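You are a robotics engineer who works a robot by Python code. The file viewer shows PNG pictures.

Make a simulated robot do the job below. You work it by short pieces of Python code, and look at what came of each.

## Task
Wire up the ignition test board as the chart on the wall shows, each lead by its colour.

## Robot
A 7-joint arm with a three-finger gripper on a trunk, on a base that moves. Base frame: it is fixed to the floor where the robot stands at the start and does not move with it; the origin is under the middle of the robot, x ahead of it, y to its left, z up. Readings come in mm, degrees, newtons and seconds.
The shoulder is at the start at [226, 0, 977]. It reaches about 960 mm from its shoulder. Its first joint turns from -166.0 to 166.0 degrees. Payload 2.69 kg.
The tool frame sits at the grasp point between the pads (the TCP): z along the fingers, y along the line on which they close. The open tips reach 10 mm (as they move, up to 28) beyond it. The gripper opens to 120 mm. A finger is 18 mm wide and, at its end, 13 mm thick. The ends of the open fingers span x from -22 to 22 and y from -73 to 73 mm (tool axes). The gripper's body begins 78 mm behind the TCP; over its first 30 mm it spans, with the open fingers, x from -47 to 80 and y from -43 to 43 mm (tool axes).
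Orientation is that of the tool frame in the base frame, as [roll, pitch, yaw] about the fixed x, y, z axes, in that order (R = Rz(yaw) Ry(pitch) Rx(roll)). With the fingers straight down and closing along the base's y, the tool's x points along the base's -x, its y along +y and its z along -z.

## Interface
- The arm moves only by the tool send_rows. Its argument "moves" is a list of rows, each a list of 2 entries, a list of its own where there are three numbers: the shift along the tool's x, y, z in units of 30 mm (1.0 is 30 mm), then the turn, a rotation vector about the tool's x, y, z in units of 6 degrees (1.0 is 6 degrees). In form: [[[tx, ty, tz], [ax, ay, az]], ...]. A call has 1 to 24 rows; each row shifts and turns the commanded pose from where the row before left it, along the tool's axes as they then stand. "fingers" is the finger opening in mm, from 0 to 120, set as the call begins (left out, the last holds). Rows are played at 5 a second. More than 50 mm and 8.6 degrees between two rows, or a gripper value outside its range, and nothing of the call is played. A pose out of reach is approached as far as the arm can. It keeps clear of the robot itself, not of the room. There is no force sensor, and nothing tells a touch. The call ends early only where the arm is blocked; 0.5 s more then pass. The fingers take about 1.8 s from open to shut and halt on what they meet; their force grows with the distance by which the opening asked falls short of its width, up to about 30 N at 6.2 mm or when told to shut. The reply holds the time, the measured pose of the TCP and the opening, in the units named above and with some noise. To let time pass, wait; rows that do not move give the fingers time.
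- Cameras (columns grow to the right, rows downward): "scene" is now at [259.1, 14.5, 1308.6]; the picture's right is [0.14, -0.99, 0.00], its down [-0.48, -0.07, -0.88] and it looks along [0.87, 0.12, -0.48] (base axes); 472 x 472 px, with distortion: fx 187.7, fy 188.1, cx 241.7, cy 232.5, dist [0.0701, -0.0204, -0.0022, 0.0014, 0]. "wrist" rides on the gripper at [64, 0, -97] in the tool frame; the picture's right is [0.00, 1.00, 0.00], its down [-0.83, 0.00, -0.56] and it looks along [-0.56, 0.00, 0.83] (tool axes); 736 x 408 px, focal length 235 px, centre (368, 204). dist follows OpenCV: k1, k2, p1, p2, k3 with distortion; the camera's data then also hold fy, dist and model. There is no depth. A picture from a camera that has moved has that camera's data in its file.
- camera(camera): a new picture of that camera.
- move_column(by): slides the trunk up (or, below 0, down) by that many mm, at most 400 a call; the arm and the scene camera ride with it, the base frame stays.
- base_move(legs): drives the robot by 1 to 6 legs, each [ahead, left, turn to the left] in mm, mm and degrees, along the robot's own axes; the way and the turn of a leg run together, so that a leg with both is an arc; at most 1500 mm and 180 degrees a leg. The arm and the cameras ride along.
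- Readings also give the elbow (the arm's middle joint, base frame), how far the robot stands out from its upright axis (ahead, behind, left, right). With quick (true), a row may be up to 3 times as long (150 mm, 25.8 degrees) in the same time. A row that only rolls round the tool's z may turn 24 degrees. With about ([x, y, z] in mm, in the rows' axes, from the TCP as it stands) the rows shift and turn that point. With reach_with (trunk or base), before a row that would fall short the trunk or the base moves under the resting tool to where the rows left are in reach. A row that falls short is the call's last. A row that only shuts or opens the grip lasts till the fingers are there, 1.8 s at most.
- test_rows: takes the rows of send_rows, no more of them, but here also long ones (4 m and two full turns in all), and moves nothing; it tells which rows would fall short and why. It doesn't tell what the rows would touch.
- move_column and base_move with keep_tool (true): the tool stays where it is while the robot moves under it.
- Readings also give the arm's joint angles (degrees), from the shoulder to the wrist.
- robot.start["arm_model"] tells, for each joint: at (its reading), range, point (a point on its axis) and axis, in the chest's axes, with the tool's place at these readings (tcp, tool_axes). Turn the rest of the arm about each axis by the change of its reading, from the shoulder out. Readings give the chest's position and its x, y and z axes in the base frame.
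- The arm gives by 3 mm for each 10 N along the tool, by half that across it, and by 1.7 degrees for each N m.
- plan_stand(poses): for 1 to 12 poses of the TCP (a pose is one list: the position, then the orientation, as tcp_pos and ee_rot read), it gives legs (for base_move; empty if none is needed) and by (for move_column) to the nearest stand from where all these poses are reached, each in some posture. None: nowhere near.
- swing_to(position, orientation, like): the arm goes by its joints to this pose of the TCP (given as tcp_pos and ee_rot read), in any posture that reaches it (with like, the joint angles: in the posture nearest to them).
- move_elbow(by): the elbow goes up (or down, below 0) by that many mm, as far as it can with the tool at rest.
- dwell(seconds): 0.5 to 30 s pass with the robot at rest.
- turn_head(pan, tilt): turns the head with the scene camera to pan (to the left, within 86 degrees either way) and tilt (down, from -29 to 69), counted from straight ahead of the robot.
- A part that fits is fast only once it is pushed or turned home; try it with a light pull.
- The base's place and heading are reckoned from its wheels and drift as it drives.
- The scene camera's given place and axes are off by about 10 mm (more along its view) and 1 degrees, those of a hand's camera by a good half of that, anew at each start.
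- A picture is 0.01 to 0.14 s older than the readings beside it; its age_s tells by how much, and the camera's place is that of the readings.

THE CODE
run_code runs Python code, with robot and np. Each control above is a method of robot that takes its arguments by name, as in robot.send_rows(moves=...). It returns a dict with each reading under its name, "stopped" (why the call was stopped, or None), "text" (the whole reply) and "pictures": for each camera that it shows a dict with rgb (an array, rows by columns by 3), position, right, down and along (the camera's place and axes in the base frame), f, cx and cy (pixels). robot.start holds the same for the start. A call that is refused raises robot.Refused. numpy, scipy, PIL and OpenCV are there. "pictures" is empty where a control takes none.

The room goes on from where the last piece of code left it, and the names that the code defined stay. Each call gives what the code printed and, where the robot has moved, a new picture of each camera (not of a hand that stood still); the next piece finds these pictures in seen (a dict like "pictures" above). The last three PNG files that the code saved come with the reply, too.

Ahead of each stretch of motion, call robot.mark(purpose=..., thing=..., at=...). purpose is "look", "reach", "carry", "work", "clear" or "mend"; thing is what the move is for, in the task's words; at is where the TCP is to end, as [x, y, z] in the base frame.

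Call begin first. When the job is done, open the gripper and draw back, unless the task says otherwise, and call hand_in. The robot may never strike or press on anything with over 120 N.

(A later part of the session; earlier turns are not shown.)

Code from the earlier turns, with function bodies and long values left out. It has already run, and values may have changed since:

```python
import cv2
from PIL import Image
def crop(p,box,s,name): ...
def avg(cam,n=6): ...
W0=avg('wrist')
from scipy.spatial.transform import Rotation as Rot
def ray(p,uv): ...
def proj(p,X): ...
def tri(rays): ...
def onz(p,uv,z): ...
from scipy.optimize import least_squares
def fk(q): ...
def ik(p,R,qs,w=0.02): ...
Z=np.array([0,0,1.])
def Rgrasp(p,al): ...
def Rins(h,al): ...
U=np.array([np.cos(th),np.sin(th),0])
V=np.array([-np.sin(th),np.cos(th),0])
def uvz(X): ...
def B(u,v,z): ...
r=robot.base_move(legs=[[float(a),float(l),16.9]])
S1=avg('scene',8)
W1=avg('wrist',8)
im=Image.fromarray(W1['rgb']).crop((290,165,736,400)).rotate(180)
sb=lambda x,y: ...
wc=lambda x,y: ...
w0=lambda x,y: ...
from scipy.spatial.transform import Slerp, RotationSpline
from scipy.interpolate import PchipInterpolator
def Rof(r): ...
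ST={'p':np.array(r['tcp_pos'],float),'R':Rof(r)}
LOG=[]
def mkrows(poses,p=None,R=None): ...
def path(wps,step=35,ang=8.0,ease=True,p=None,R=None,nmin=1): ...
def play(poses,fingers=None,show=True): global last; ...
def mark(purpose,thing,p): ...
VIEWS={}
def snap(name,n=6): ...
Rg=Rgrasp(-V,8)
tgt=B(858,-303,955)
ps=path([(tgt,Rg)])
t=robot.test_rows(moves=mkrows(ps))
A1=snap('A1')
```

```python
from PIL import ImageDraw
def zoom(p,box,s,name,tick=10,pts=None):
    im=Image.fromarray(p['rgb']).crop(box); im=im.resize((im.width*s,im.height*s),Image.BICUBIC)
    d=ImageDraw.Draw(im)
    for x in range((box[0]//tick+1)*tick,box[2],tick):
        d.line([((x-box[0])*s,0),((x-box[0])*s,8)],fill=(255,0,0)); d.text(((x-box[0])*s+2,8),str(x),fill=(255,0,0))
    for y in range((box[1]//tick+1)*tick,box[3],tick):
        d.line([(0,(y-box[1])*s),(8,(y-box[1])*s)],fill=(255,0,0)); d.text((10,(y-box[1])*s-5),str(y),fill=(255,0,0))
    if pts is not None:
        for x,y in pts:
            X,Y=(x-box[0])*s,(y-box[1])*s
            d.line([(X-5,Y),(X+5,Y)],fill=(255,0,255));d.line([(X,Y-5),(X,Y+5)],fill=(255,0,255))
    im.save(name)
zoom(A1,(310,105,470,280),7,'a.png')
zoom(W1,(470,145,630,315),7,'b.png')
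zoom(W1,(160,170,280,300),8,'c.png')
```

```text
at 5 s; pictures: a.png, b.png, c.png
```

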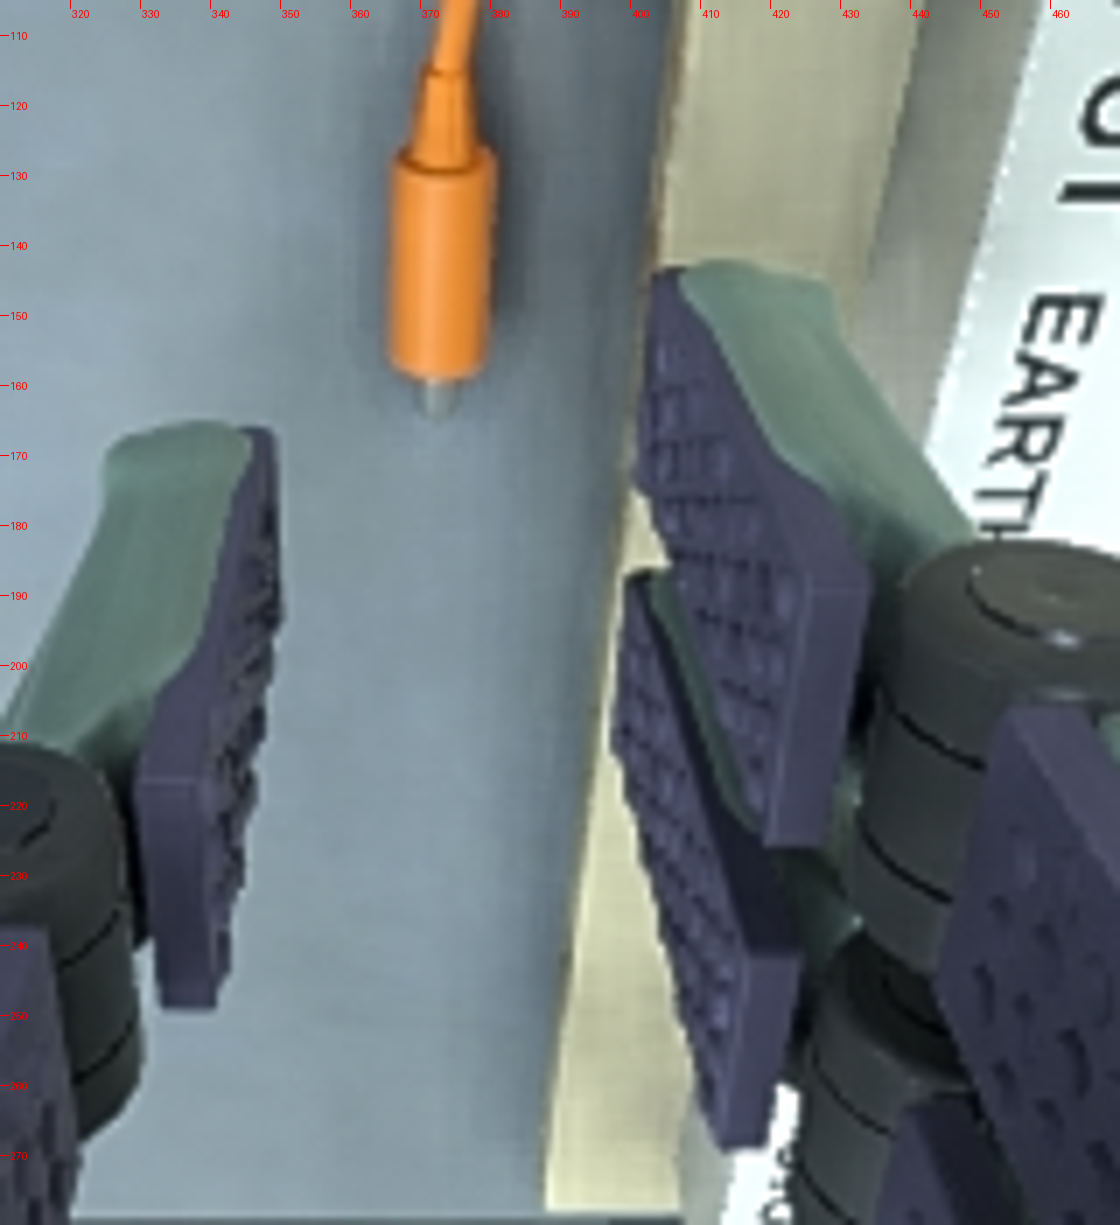

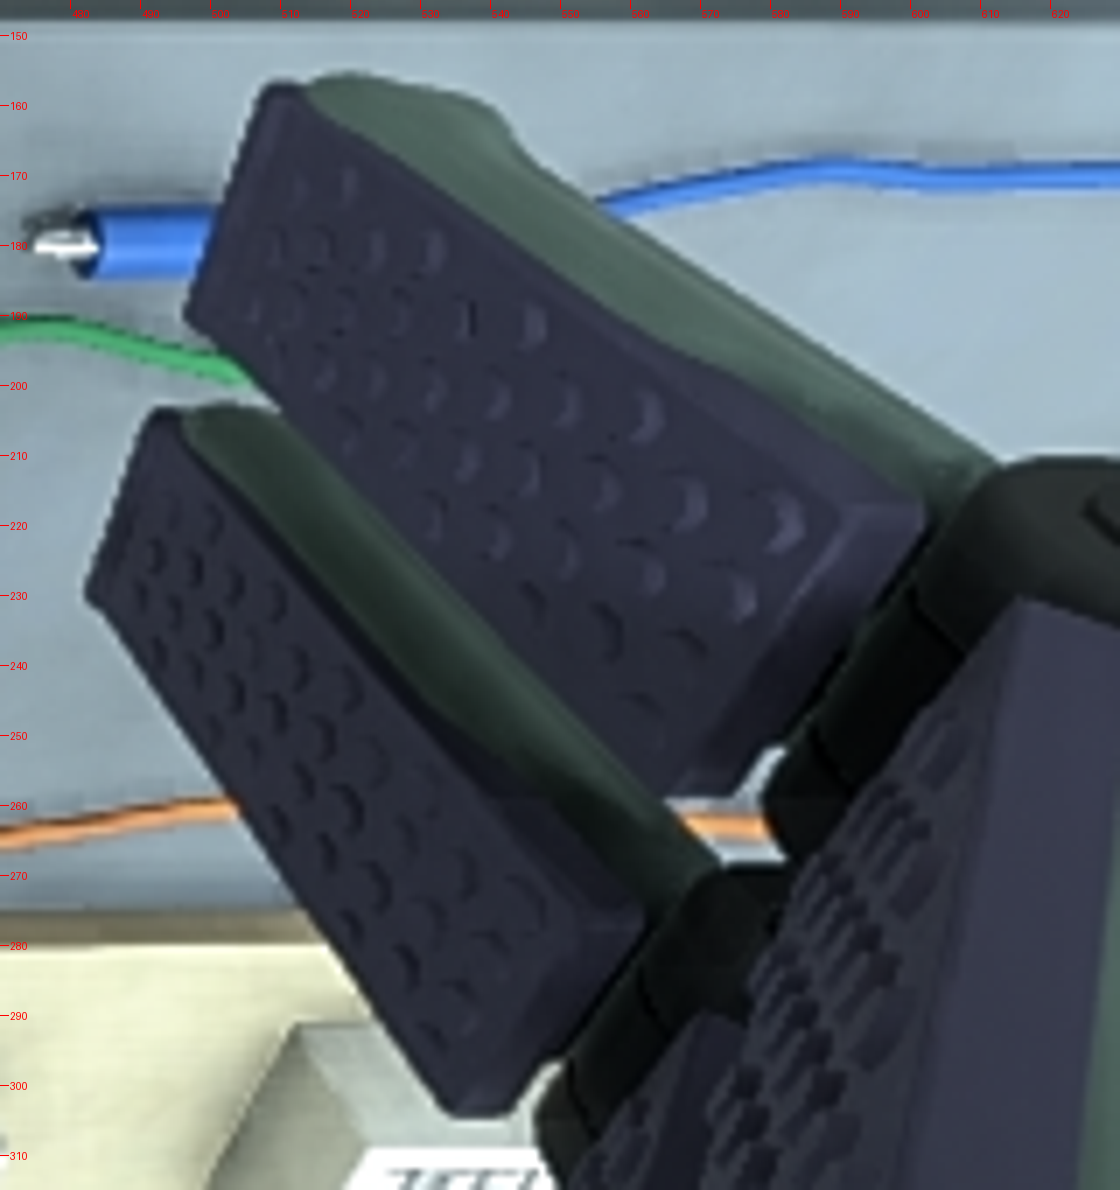

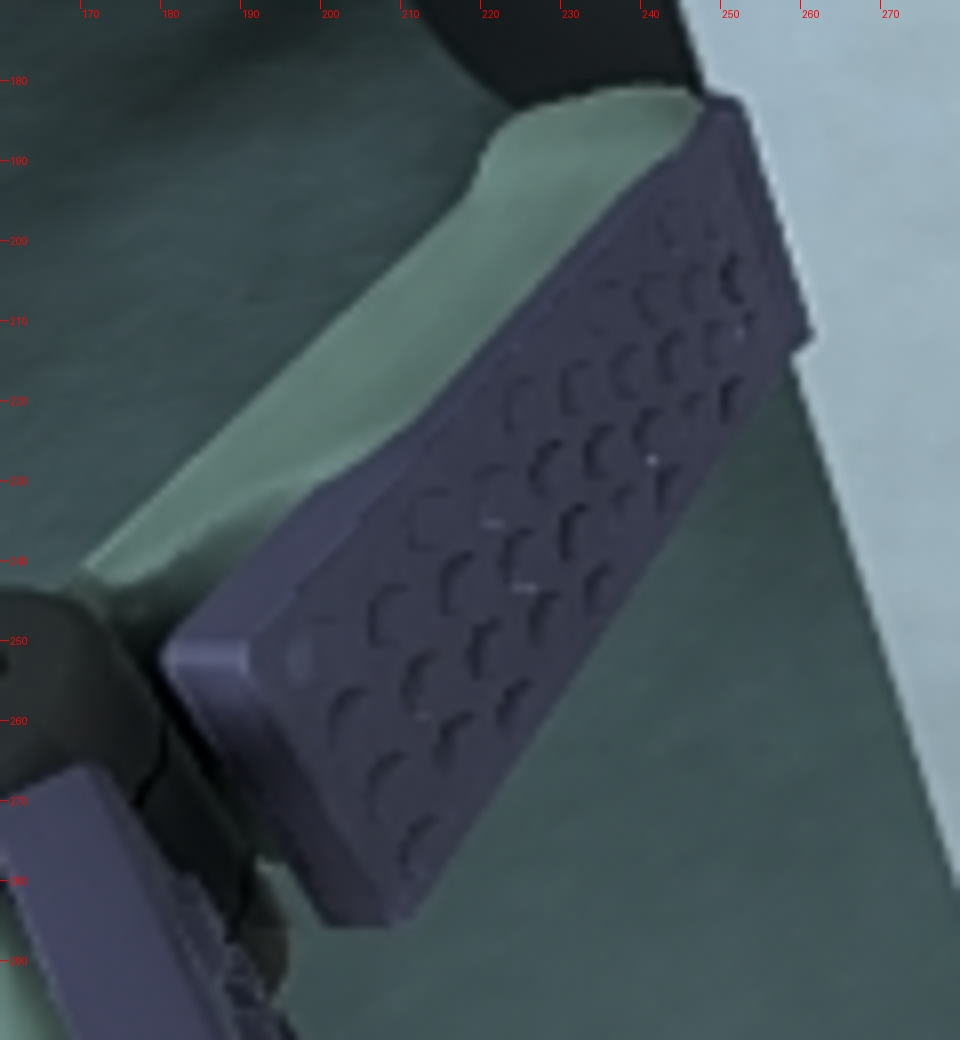

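```python
def hole(p,uv,r=6):
    g=p['rgb'].astype(float).mean(2); x,y=int(uv[0]),int(uv[1])
    for it in range(2):
        w=g[y-r:y+r+1,x-r:x+r+1]; bg=np.percentile(w,80); mn=w.min()
        k=np.clip((bg-w)/(bg-mn),0,1); k=np.clip((k-.15)/.55,0,1)
        yy,xx=np.mgrid[y-r:y+r+1,x-r:x+r+1]
        c=((k*xx).sum()/k.sum()+.5,(k*yy).sum()/k.sum()+.5); x,y=int(c[0]),int(c[1])
    return c
print([np.round(hole(W1,x,3),2).tolist() for x in [(452.2,323),(426.2,323.2),(331.7,324),(529.7,322.2),(708,321)]])
print([np.round(hole(A1,x,9),2).tolist() for x in [(511,112),(488,168)]])
zoom(W1,(285,250,485,385),7,'a.png')
zoom(A1,(420,40,620,210),7,'b.png')
zoom(A1,(130,15,290,290),5,'c.png')
```

```text
[[452.16, 322.97], [426.26, 323.03], [331.7, 323.92], [529.93, 322.13], [708.23, 320.97]]
[[511.41, 112.07], [488.19, 168.04]]
at 5 s; pictures: a.png, b.png, c.png
```

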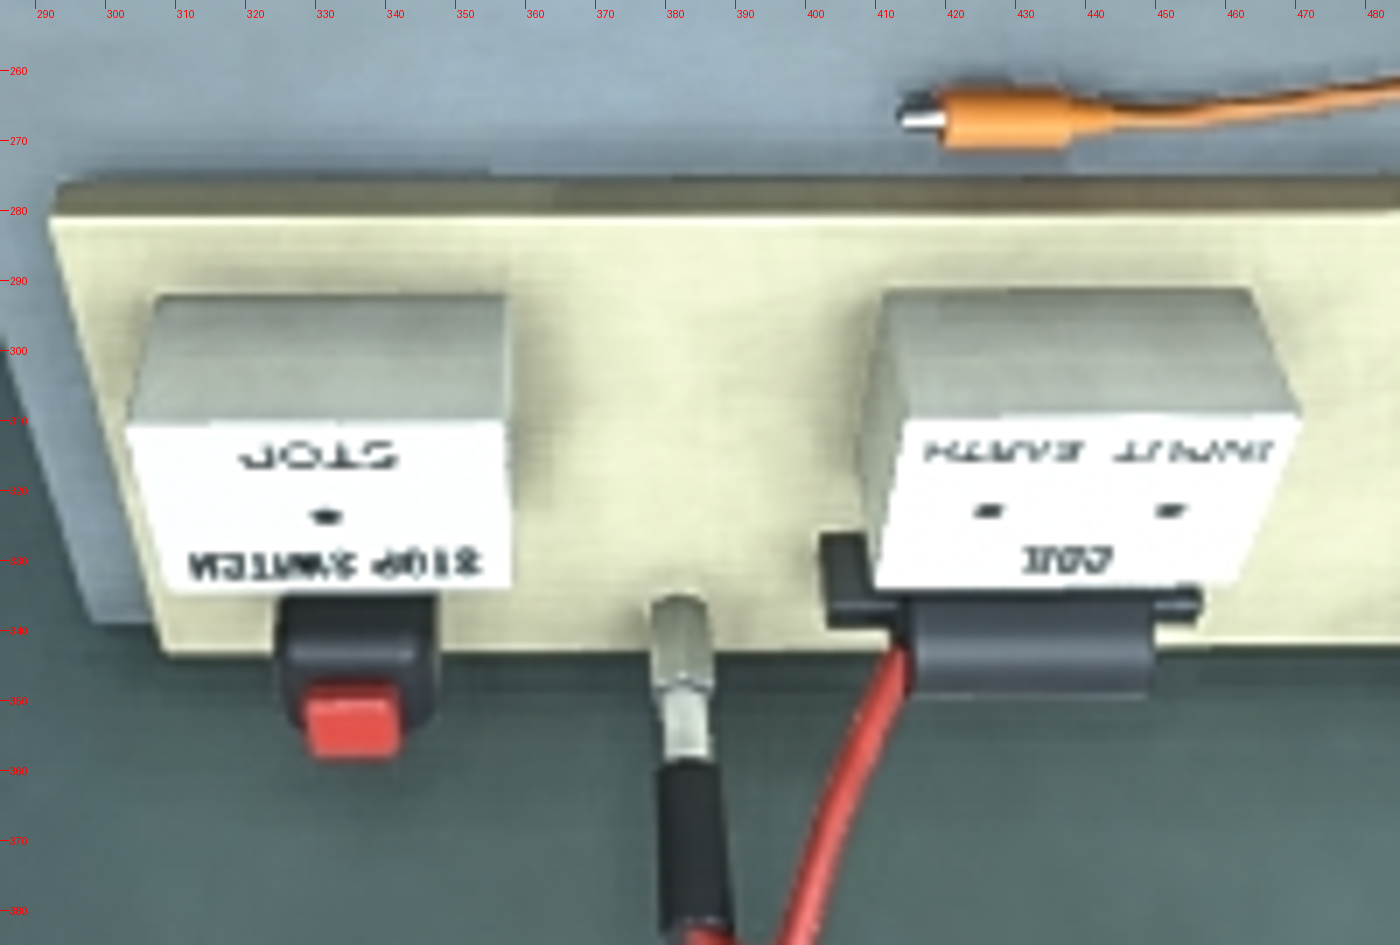

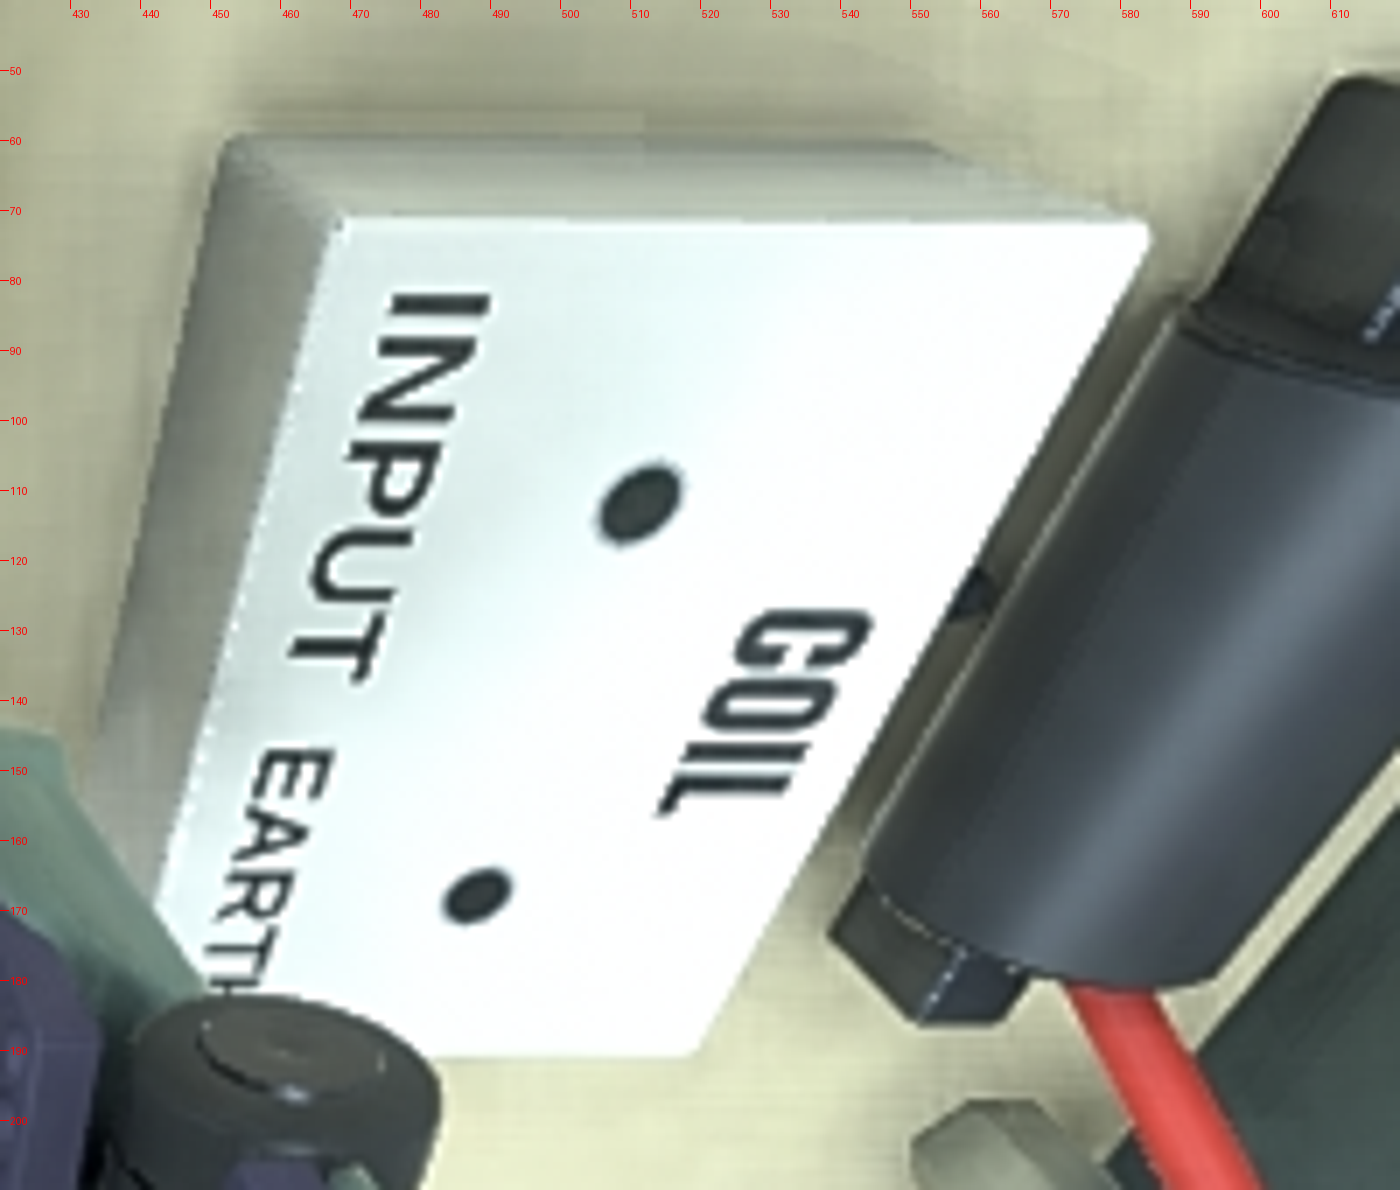

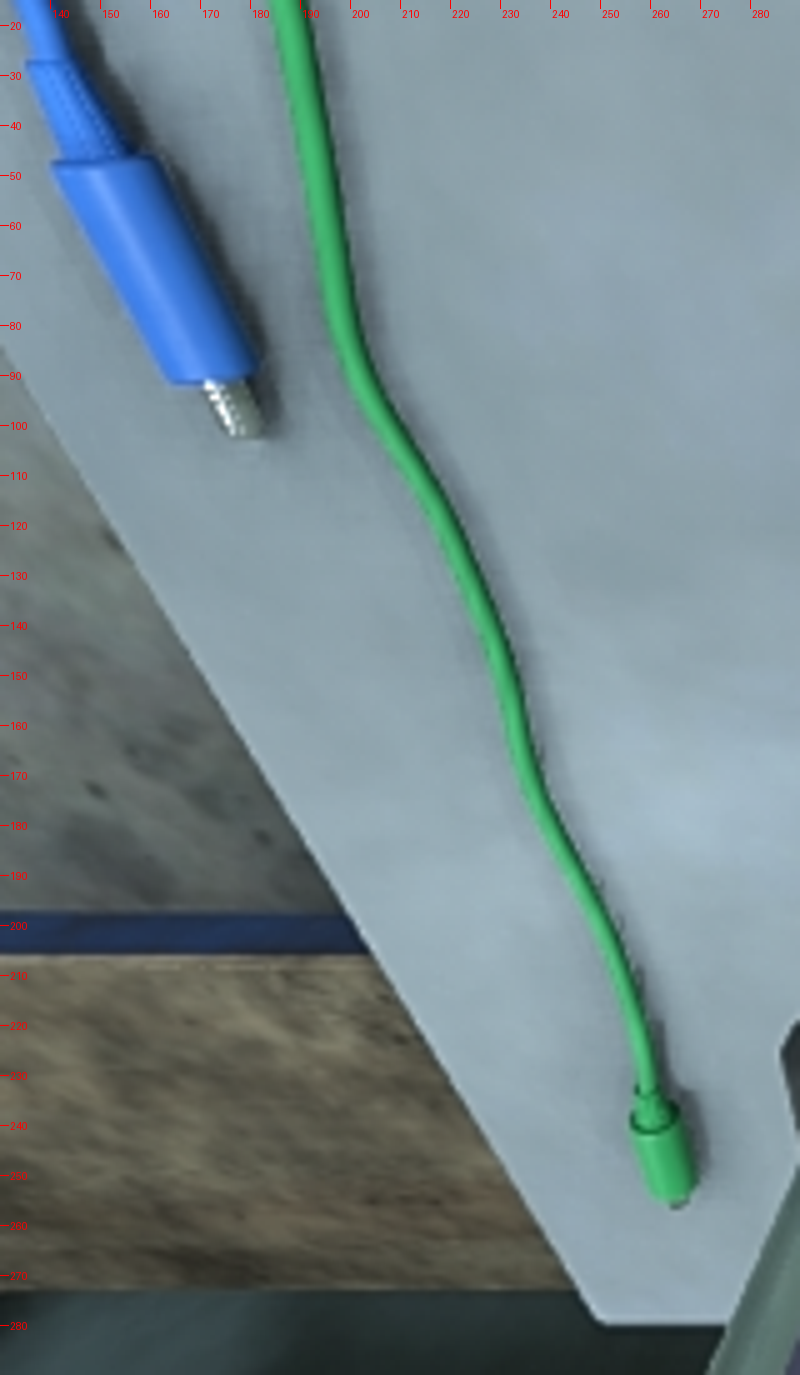

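```python
W1['tp']=np.array(r['tcp_pos'],float);W1['tR']=Rof(r);W1['gap']=119.6;VIEWS['W1']=W1
# nominal camera in tool
for nm in ['W1','A1']:
    p=VIEWS[nm];print(np.round(p['tR'].T@(p['position']-p['tp']),2).tolist(),np.round(p['tR'].T@np.stack([p['right'],p['down'],p['along']],1),4).tolist())
C0=np.mean([VIEWS[n]['tR'].T@(VIEWS[n]['position']-VIEWS[n]['tp']) for n in ['W1','A1']],0)
RC0=Rot.from_matrix(np.array([VIEWS[n]['tR'].T@np.stack([VIEWS[n]['right'],VIEWS[n]['down'],VIEWS[n]['along']],1) for n in ['W1','A1']])).mean().as_matrix()
OBS={'W1':{'in':(452.16,322.97,.25),'earth':(426.26,323.03,.25),'stop':(331.7,323.92,.25),'c4':(529.93,322.13,.25),'st2':(708.23,320.97,.3),'coFL':(471.1,309.0,.6),'coBL':(461.9,333.4,.6),'coBR':(409.7,334.1,.6),'coFLb':(463.4,291.1,.8),'bdFR':(292,281,.6),'spFR':(303,310.6,.7),'oRf':(419.7,266.9,.5),'oRr':(437.6,266.7,.5),'oRt':(413.1,266.9,.7),'bRf':(482.6,179.7,.7),'bRt':(473.9,179.7,.8),'gRr':(337.75,191,.6)},
'A1':{'in':(511.41,112.07,.25),'earth':(488.19,168.04,.25),'coFL':(467.9,70.7,.7),'coBL':(585.4,71.7,.8),'coBR':(519.1,190.9,.7),'coFLb':(452,59.1,1),'bdFR':(387.9,278.1,.6),'spFR':(409.8,293.3,.8),'oRf':(372.4,156.7,.7),'oRr':(373.6,127.8,.5),'oRt':(372.3,164.6,.8),'bRf':(172.4,89.8,.8),'bRt':(179.4,102.2,1),'gRr':(261,238,.6)}}
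FX={'A':(22,1),'B':(4,1),'C':(-4,1),'D':(-22,1),'E':(9,-1),'F':(-9,-1)}
FOBS=[(119.6,{'A':(507.3,157),'B':(496.2,190.5),'C':(491.5,203.5),'D':(482,229.8),'E':(253,182),'F':(261.8,212)}),
      (28.2,{'A':(403,143.5),'B':(400.5,174),'C':(399.3,187),'D':(397.2,211),'E':(349,166.3),'F':(350.3,194.5)})]
def tproj(Xt,c,Rc):
    q=(np.atleast_2d(Xt)-c)@Rc; return np.stack([368+235*q[:,0]/q[:,2],204+235*q[:,1]/q[:,2]],1)
CAL={'c':C0.copy(),'R':RC0.copy()}; PTS={}; VP={}
def camview(v,tp=None,tR=None):
    if isinstance(v,str):
        tp,tR=VP.get(v,(VIEWS[v]['tp'],VIEWS[v]['tR']))
    Rw=tR@CAL['R']; return {'position':tp+tR@CAL['c'],'right':Rw[:,0],'down':Rw[:,1],'along':Rw[:,2],'f':235.,'cx':368.,'cy':204.}
def BA(show=True,sp=0.6,sr=0.12):
    vs=list(OBS); names=sorted({n for v in vs for n in OBS[v] if sum(n in OBS[w] for w in vs)>=2})
    X0=np.array([PTS[n] if n in PTS else tri([ray(camview(v),OBS[v][n][:2]) for v in vs if n in OBS[v]])[0] for n in names])
    nf=len(FOBS)
    x0=np.r_[np.zeros(6),np.zeros(2),[10]+[26]*(nf-1),np.zeros(6*len(vs)),X0.ravel()]
    def un(x):
        return C0+x[:3],RC0@Rot.from_rotvec(np.radians(x[3:6])).as_matrix(),x[6:8],x[8:8+nf],x[8+nf:8+nf+6*len(vs)].reshape(-1,6),x[8+nf+6*len(vs):].reshape(-1,3)
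    def f(x,det=False):
        c,Rc,fo,zt,dv,X=un(x); res=[x[:3]/4,x[3:6]/.45,fo/np.array([.7,.7]),[(zt[0]-9.7)/.8],(dv[:,:3]/sp).ravel(),(dv[:,3:]/sr).ravel()];D={}
        for k,(g,o) in enumerate(FOBS):
            P=np.array([[FX[n][0]-fo[0]*{'A':1,'B':-1,'C':1,'D':-1,'E':1,'F':-1}[n],FX[n][1]*(g/2+fo[1]),zt[k]] for n in o])
            e=tproj(P,c,Rc)-np.array(list(o.values()));res.append(e.ravel()/.8);D['f%d'%k]=dict(zip(o,np.round(e,1).tolist()))
        for i,v in enumerate(vs):
            tp=VIEWS[v]['tp']+dv[i,:3]; tR=Rot.from_rotvec(np.radians(dv[i,3:])).as_matrix()@VIEWS[v]['tR']
            ns=[n for n in OBS[v] if n in names]
            if not ns: continue
            o=np.array([OBS[v][n] for n in ns]); e=tproj((X[[names.index(n) for n in ns]]-tp)@tR,c,Rc)-o[:,:2]
            res.append((e/o[:,2:]).ravel());D[v]=dict(zip(ns,np.round(e,1).tolist()))
        return D if det else np.concatenate(res)
    s=least_squares(f,x0,loss='soft_l1',f_scale=2)
    c,Rc,fo,zt,dv,X=un(s.x); CAL.update(c=c,R=Rc,zt=zt)
    cov=np.linalg.inv(s.jac.T@s.jac); sd=np.sqrt(np.diag(cov)); sX=sd[-3*len(names):].reshape(-1,3)
    for i,v in enumerate(vs): VP[v]=(VIEWS[v]['tp']+dv[i,:3],Rot.from_rotvec(np.radians(dv[i,3:])).as_matrix()@VIEWS[v]['tR'])
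    PTS.update(zip(names,X))
    print('cam',np.round(s.x[:6],2).tolist(),'sd',np.round(sd[:6],2).tolist(),'fo',fo,'zt',zt,sd[8:8+nf],'cost',round(s.cost,1))
    if show:
        for n,a,b in zip(names,X,sX): print(n,uvz(a),b)
        for k,d in f(s.x,True).items(): print(k,d)
        for v,d in zip(vs,dv): print(v,uvz(d[:3]),np.round(d[3:],2).tolist())
BA()
```

```text
[63.71, -1.25, -98.5] [[0.0077, -0.8307, -0.5567], [1.0, 0.006, 0.005], [-0.0008, -0.5566, 0.8307]]
[62.72, -0.08, -96.8] [[0.0042, -0.8309, -0.5564], [1.0, 0.0029, 0.0035], [-0.0013, -0.5564, 0.8309]]
cam [0.34, -4.15, 5.66, 0.16, 0.13, 0.35] sd [0.48, 0.55, 0.97, 0.21, 0.21, 0.14] fo [0.1 0.3] zt [ 9.5 27.7] [0.8 1. ] cost 5.8
bRf [ 715.7 -279.2  854.6] [0.9 0.9 1.4]
bRt [ 715.8 -288.3  853.9] [0.9 1.  1.5]
bdFR [ 886.1 -525.9  858.3] [1.4 1.4 2. ]
coBL [ 976.8 -258.3  891.6] [1.8 1.  2.1]
coBR [ 976.9 -342.7  891.4] [1.6 1.  1.8]
coFL [ 912.4 -258.4  889.7] [1.  0.8 1.8]
coFLb [ 912.  -258.5  858.6] [1.2 0.9 2.2]
earth [ 944.3 -320.7  892.2] [1.1 0.8 1.5]
gRr [ 730.  -444.9  853.8] [0.8 0.9 1.7]
in [ 944.7 -280.4  892. ] [1.1 0.8 1.6]
oRf [ 861.  -333.7  854.2] [0.9 0.9 1.6]
oRr [ 861.5 -307.3  853.9] [0.8 0.8 1.6]
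oRt [ 861.3 -342.8  853.2] [1.  1.  1.8]
spFR [ 910.1 -505.4  891.7] [1.6 1.4 1.8]
f0 {'A': [0.3, -0.2], 'B': [-0.3, -0.3], 'C': [-0.4, 0.4], 'D': [-0.1, 0.4], 'E': [-0.1, 0.1], 'F': [0.1, -0.2]}
f1 {'A': [0.2, -0.1], 'B': [-0.0, 0.1], 'C': [0.1, -0.2], 'D': [0.0, 0.6], 'E': [0.0, 0.1], 'F': [-0.0, -0.6]}
W1 {'in': [0.1, -0.1], 'earth': [-0.0, 0.0], 'coFL': [-0.2, 0.2], 'coBL': [-0.0, 0.0], 'coBR': [0.2, -0.3], 'coFLb': [0.2, -0.2], 'bdFR': [-0.1, 0.3], 'spFR': [-0.1, 0.2], 'oRf': [-0.1, 0.1], 'oRr': [-0.3, 0.3], 'oRt': [0.2, -0.2], 'bRf': [0.2, -0.1], 'bRt': [0.6, -0.3], 'gRr': [0.1, -0.1]}
A1 {'in': [0.0, 0.0], 'earth': [-0.0, -0.0], 'coFL': [-0.1, -0.1], 'coBL': [-0.0, -0.0], 'coBR': [0.1, 0.2], 'coFLb': [0.1, 0.2], 'bdFR': [-0.1, -0.3], 'spFR': [-0.1, -0.2], 'oRf': [-0.1, -0.2], 'oRr': [-0.1, -0.2], 'oRt': [0.1, 0.2], 'bRf': [0.1, 0.1], 'bRt': [0.4, 0.4], 'gRr': [0.1, 0.1]}
W1 [-0.   0.1  0.3] [0.0, -0.02, 0.01]
A1 [ 0.  -0.1 -0.3] [0.03, -0.01, 0.02]
at 5 s; pictures: none, as the robot has not moved
```

```python
C0=np.array([63.6,0,-97.3]); a_=np.radians(33.81)
RC0=np.array([[0,-np.cos(a_),-np.sin(a_)],[1,0,0],[0,-np.sin(a_),np.cos(a_)]])
def fuse(p,rd):
    Rc=np.stack([p['right'],p['down'],p['along']],1)@RC0.T
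    R=Rot.from_matrix(np.array([Rc,Rof(rd)])).mean().as_matrix()
    p['tR']=R; p['tp']=(np.array(rd['tcp_pos'])+p['position']-R@C0)/2
def snap(name,n=6):
    p=avg('wrist',n); fuse(p,last); p['cp']=ST['p'].copy(); p['cR']=ST['R'].copy(); p['gap']=last['finger_gap'];p['q']=last['joint angles']
    VIEWS[name]=p; print(name,'fused',uvz(p['tp']),'err',uvz(p['tp']-ST['p']),np.round(uvz(np.degrees(Rot.from_matrix(p['tR']@ST['R'].T).as_rotvec())),2).tolist()); return p
fuse(W1,r);fuse(A1,last)
BA(False,.5,.1)
for n in ['oRf','oRr','in','earth','bdFR']: print(n,uvz(PTS[n]))
cv=camview('A1');zp=(PTS['oRf'][2]+PTS['oRr'][2])/2
f_=onz(cv,(372.4,156.7),zp);r_=onz(cv,(373.6,127.8),zp);print(uvz(f_),uvz(r_),'edge',uvz(onz(cv,(405.0,130),PTS['bdFR'][2])))
pd=(f_-r_)/np.linalg.norm(f_-r_)
AL=5
def grasp_pose(front,pd,ztab,al=AL,out=1.5,clr=0.3):
    a=np.radians(al); P=front-(22*np.cos(a)+28*np.sin(a)+out)*pd; P[2]=ztab+22*np.sin(a)+28*np.cos(a)+clr
    return P,Rgrasp(pd,al)
G,Rg=grasp_pose(f_,pd,zp-6)
print(uvz(G))
def rebase(v): ST['p'],ST['R']=[np.array(x) for x in VP.get(v,(VIEWS[v]['tp'],VIEWS[v]['tR']))]
rebase('A1')
play(path([(G+18*Z-1.5*U,Rg)],step=22),fingers=20)
A2=snap('A2')
zoom(A2,(310,80,470,250),7,'a.png')
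```

```text
cam [0.05, -4.52, 5.27, 0.13, 0.25, 0.14] sd [0.46, 0.52, 0.96, 0.19, 0.19, 0.14] fo [0.1 0.3] zt [ 9.5 27.7] [0.8 1. ] cost 5.2
oRf [ 861.  -333.9  854.5]
oRr [ 861.5 -307.6  854.2]
in [ 944.5 -280.6  892.4]
earth [ 944.1 -320.8  892.6]
bdFR [ 886.2 -526.1  858.7]
[ 861.1 -334.2  854.3] [ 861.7 -307.7  854.3] edge [ 886.4 -307.5  858.7]
[ 861.6 -308.3  878.4]
t 6.2 uvz [ 857.6 -308.   899. ] err [-2.5  0.3  2.6] [-0.01, -0.3, -0.38] gap 20.3 q [56.1, 110.5, -90.1, 82.3, -74.2, 94.7, -62.3] elb [ 520.1 -418.2 1102.3] stop None
A2 fused [ 857.8 -307.8  898. ] err [-2.3  0.6  1.5] [-0.01, -0.29, -0.19]
at 6 s; pictures: scene, wrist, a.png
```

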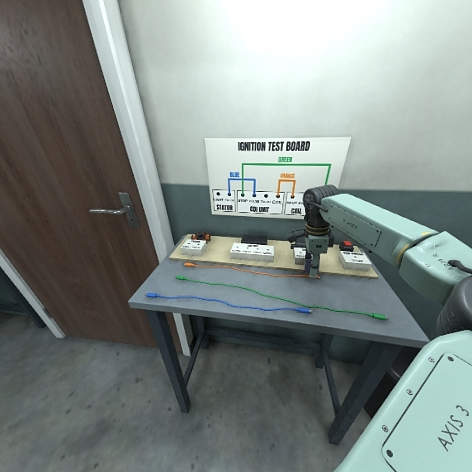

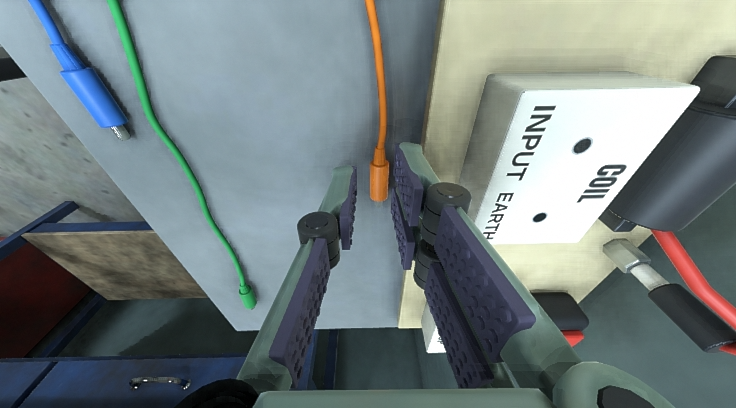

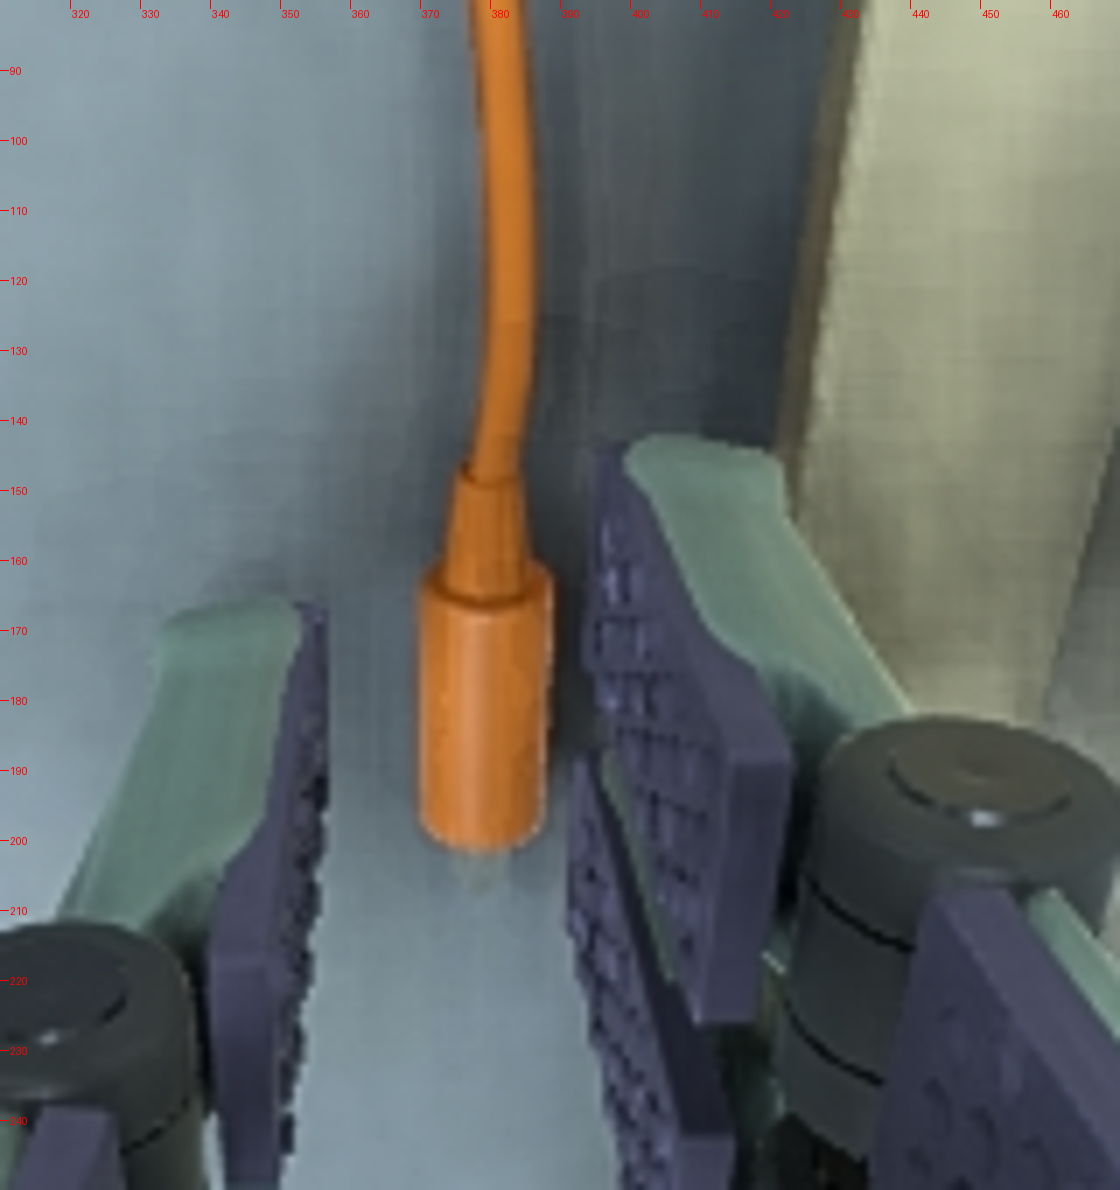

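```python
CMD={'p':ST['p']+(tgt-VP['A1'][0]),'R':Rgrasp(-V,8)@VP['A1'][1].T@ST['R']}
ST['p'],ST['R']=CMD['p'],CMD['R']
print('true cmd',uvz(ST['p']),'err',uvz(A2['tp']-ST['p']))
def chroma(p,col):
    a=p['rgb'].astype(float);R_,G_,B_=a[...,0],a[...,1],a[...,2]
    return {'o':R_-B_,'g':G_-(R_+B_)/2,'b':B_-(R_+G_)/2}[col]
def contour(p,col,c,rad):
    ch=chroma(p,col);x0,y0=max(0,int(c[0]-rad)),max(0,int(c[1]-rad));w=ch[y0:int(c[1]+rad),x0:int(c[0]+rad)].astype(np.float32)
    bg=np.median(w);mx=np.percentile(w,99.5);fg=np.percentile(w[w>(bg+mx)/2],35)
    s=6;W=cv2.resize(w,None,fx=s,fy=s,interpolation=cv2.INTER_CUBIC)
    cs,_=cv2.findContours((W>(bg+fg)/2).astype(np.uint8),cv2.RETR_EXTERNAL,cv2.CHAIN_APPROX_NONE)
    c_=max(cs,key=len)[::3,0,:].astype(float); return (c_+.5)/s+[x0,y0]
def circ(c,d,r,n=48):
    a=np.cross(d,[0.13,0.21,1.]) if abs(d[2])<.8 else np.cross(d,[1.,0,0]);a/=np.linalg.norm(a);b=np.cross(d,a);t=np.linspace(0,2*np.pi,n,endpoint=False)
    return c+r*(np.outer(np.cos(t),a)+np.outer(np.sin(t),b))
def pj(cv,X):
    q=(np.atleast_2d(X)-cv['position'])@np.stack([cv['right'],cv['down'],cv['along']],1); return np.stack([368+235*q[:,0]/q[:,2],204+235*q[:,1]/q[:,2]],1)
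from scipy.spatial import ConvexHull
def sd_hull(P,pts):
    e=ConvexHull(P).equations; return (pts@e[:,:2].T+e[:,2]).max(1)
PL={'L':26.3,'r':6.0,'pin':9.0}
def body_sd(cv,f,d,pts,L=None,r=None):
    L=L or PL['L'];r=r or PL['r']
    return sd_hull(pj(cv,np.r_[circ(f,d,r),circ(f-L*d,d,r)]),pts)
def sel(cv,p,col,f,d,tol=2.0):
    c=pj(cv,f-13*d)[0];pts=contour(p,col,c,45)
    s=body_sd(cv,f,d,pts); t=sd_hull(pj(cv,np.r_[circ(f-PL['L']*d,d,4.2),circ(f-(PL['L']+14)*d,d,3)]),pts)
    return pts[(abs(s)<tol)&(t>1.0)]
def fitplug(views,col,f,d,free='xya',show=True):
    f=np.array(f,float);d=np.array(d,float);L,r=PL['L'],PL['r']
    for tol in (5,2.5,1.2):
        cvs=[camview(v) for v in views];ps=[sel(c,VIEWS[v],col,f,d,tol) for c,v in zip(cvs,views)]
        def un(x):
            k=dict(zip(free,x)); return f+[k.get('x',0),k.get('y',0),k.get('z',0)],Rot.from_rotvec(Z*np.radians(k.get('a',0))).apply(d),L+k.get('L',0),r+k.get('r',0)
        def res(x):
            F,D,L_,r_=un(x); return np.concatenate([body_sd(c,F,D,p,L_,r_) for c,p in zip(cvs,ps)])
        s=least_squares(res,np.zeros(len(free)),loss='soft_l1',f_scale=.3,diff_step=None,x_scale=1.0)
        f,d,L,r=un(s.x)
    if show: print('front',np.round(uvz(f),2).tolist(),'dir',np.round(uvz(d),3).tolist(),'L',round(L,2),'r',round(r,2),'rms',round(np.std(s.fun),2),'mean',round(np.mean(s.fun),2),[len(p) for p in ps])
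    return f,d
print(np.round(hole(A2,(583,146),13),2),np.round(hole(A2,(540,217),10),2))
zoom(A2,(470,55,710,260),6,'a.png')
```

```text
true cmd [ 857.2 -308.1  897. ] err [0.6 0.3 1. ]
[582.3 146. ] [539.8 217.6]
at 6 s; pictures: a.png
```

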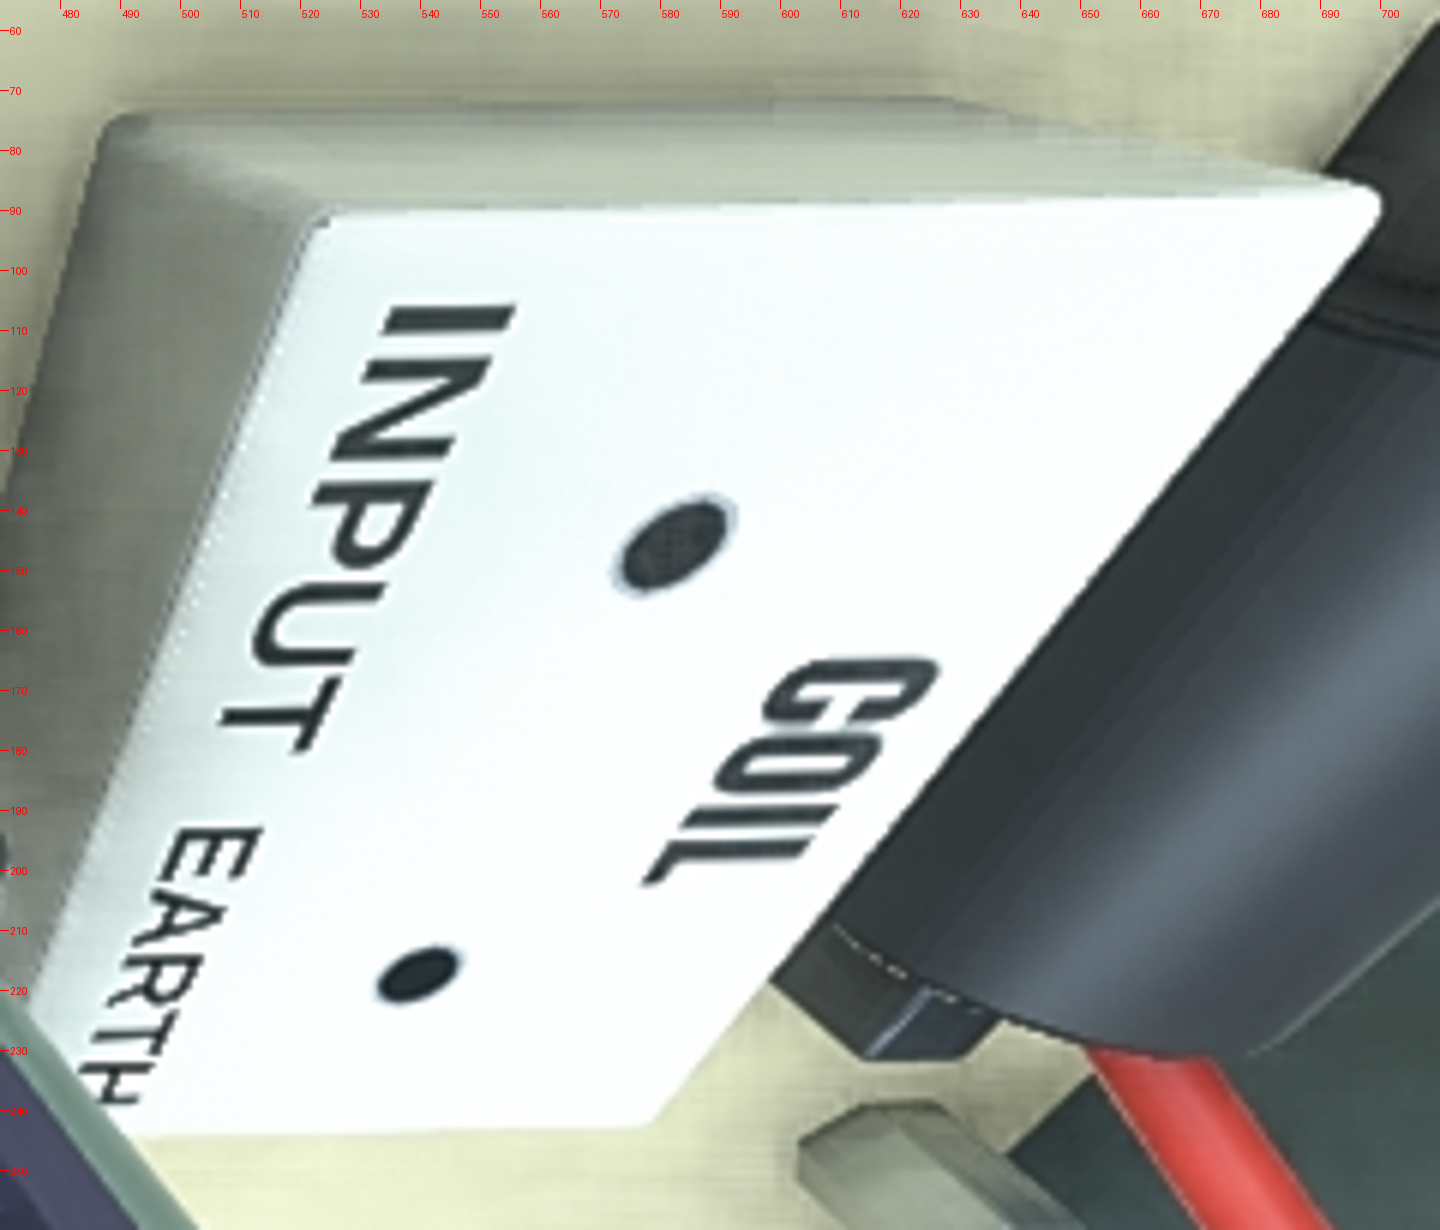

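```python
OBS['A2']={'in':(*hole(A2,(583,146),13),.25),'earth':(*hole(A2,(540,217),10),.25),'coFL':(470+322/6,55+213/6,1.),'coBL':(470+1405/6,55+190/6,1.5),'coBR':(470+650/6,55+1127/6,.8),'coFLb':(470+108/6,55+114/6,1.3),
 'oRr':(310+487/7,80+583/7,.5),'oRf':(310+482/7,80+821/7,.7),'oRt':(310+481/7,80+890/7,.9),'bdFR':(397.7,328,1.)}
FOBS.append((20.3,{'A':(310+596/7,80+444/7),'C':(310+572/7,80+756/7),'D':(310+566/7,80+918/7),'E':(310+327/7,80+604/7)}))
BA(True,.6,.12)
f1,d1=fitplug(['W1','A1','A2'],'o',PTS['oRf'],pd,'xyzaLr')
f2,d2=fitplug(['A1','A2'],'o',PTS['oRf'],pd,'xyzaLr')
f3,d3=fitplug(['A2'],'o',PTS['oRf'],pd,'xyaLr')
cv=camview('A2');t=np.linspace(0,2*np.pi,20)
for X in (onz(cv,(582.3-7.4,146),PTS['in'][2]),onz(cv,(582.3+7.4,146),PTS['in'][2])):print(uvz(X))
```

```text
cam [-0.04, -4.54, 5.58, 0.08, 0.26, 0.14] sd [0.43, 0.5, 0.92, 0.17, 0.19, 0.14] fo [0.2 0.2] zt [ 9.5 27.5 27.6] [0.8 1.  1. ] cost 8.0
bRf [ 715.8 -279.8  854.8] [0.8 0.8 1.3]
bRt [ 715.9 -288.9  854.1] [0.8 0.9 1.4]
bdFR [ 885.7 -525.8  859.1] [1.2 1.3 1.6]
coBL [ 975.8 -258.8  892.5] [1.5 0.7 1.6]
coBR [ 976.4 -342.8  891.9] [1.4 0.8 1.4]
coFL [ 912.1 -259.   890.6] [0.9 0.6 1.6]
coFLb [ 911.8 -259.   859.3] [1.  0.7 2. ]
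earth [ 943.8 -320.9  892.8] [0.9 0.6 1.2]
gRr [ 730.1 -445.4  854.3] [0.8 0.9 1.5]
in [ 944.2 -280.8  892.6] [0.9 0.6 1.3]
oRf [ 861.1 -334.1  854.6] [0.6 0.7 1.3]
oRr [ 861.4 -307.8  854.5] [0.6 0.7 1.4]
oRt [ 861.2 -343.2  853.9] [0.7 0.9 1.5]
spFR [ 909.9 -505.4  892.3] [1.4 1.3 1.6]
f0 {'A': [0.3, -0.3], 'B': [-0.2, -0.5], 'C': [-0.4, 0.4], 'D': [-0.1, 0.3], 'E': [-0.1, 0.3], 'F': [0.2, -0.2]}
f1 {'A': [-0.1, -0.0], 'B': [-0.2, 0.0], 'C': [-0.1, -0.0], 'D': [-0.1, 0.6], 'E': [0.1, 0.2], 'F': [0.2, -0.6]}
f2 {'A': [0.2, 0.0], 'C': [0.7, -1.0], 'D': [-0.1, 0.5], 'E': [-0.4, 0.2]}
W1 {'in': [0.0, -0.1], 'earth': [-0.0, -0.0], 'coFL': [-0.2, 0.4], 'coBL': [0.0, 0.1], 'coBR': [0.2, -0.5], 'coFLb': [0.2, -0.1], 'bdFR': [-0.1, 0.1], 'spFR': [-0.0, 0.1], 'oRf': [-0.2, 0.2], 'oRr': [-0.4, 0.4], 'oRt': [0.2, -0.1], 'bRf': [0.1, -0.0], 'bRt': [0.5, -0.2], 'gRr': [0.1, -0.1]}
A1 {'in': [0.0, -0.0], 'earth': [-0.1, 0.0], 'coFL': [0.1, -0.0], 'coBL': [0.1, 0.0], 'coBR': [0.2, 0.1], 'coFLb': [0.2, 0.1], 'bdFR': [-0.3, -0.2], 'spFR': [-0.1, -0.1], 'oRf': [0.0, -0.2], 'oRr': [-0.2, -0.2], 'oRt': [0.0, 0.4], 'bRf': [0.0, 0.0], 'bRt': [0.3, 0.3], 'gRr': [0.1, 0.1]}
A2 {'in': [0.0, 0.0], 'earth': [0.0, -0.0], 'coFL': [-0.4, -0.2], 'coBL': [-0.2, -0.1], 'coBR': [-0.0, 0.2], 'coFLb': [-0.2, 0.0], 'oRr': [0.0, -0.1], 'oRf': [-0.1, -0.0], 'oRt': [0.0, -0.3], 'bdFR': [0.7, 0.2]}
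W1 [0.  0.  0.1] [0.0, 0.01, -0.02]
A1 [-0.  -0.1  0. ] [0.01, -0.01, -0.01]
A2 [ 0.   0.1 -0.1] [-0.01, -0.01, 0.04]
front [861.07, -333.22, 854.48] dir [-0.017, -1.0, 0.0] L 24.83 r 5.89 rms 0.17 mean 0.01 [85, 145, 176]
front [861.1, -333.81, 853.65] dir [-0.018, -1.0, 0.0] L 25.1 r 5.9 rms 0.15 mean -0.01 [145, 178]
front [861.01, -333.05, 854.63] dir [-0.018, -1.0, 0.0] L 24.63 r 5.89 rms 0.13 mean -0.01 [175]
[ 941.1 -280.7  892.6]
[ 947.3 -280.9  892.6]
at 6 s; pictures: none, as the robot has not moved
```

```python
PL.update(L=24.9,r=5.9)
ZT=848.5
fr=B(861.07,-333.7,854.5)
G,Rg=grasp_pose(fr,d1,ZT,clr=0.0);print(uvz(G))
err=VP['A2'][0]-ST['p'];print(uvz(err))
play(path([(G-0.8*U-0.5*err,Rg)],step=8))
A3=snap('A3')
zoom(A3,(310,100,470,250),7,'a.png')
```

```text
[ 861.5 -307.8  878.3]
[0.7 0.4 0.9]
t 7.2 uvz [ 862.8 -307.1  880.3] err [2.4 1.  2.4] [-0.0, -0.3, 0.09] gap 20.3 q [55.7, 109.1, -91.3, 82.4, -75.5, 93.3, -62.6] elb [ 524.  -416.3 1096. ] stop None
A3 fused [ 861.8 -307.7  879.6] err [1.4 0.3 1.7] [-0.01, -0.3, 0.23]
at 7 s; pictures: scene, wrist, a.png
```

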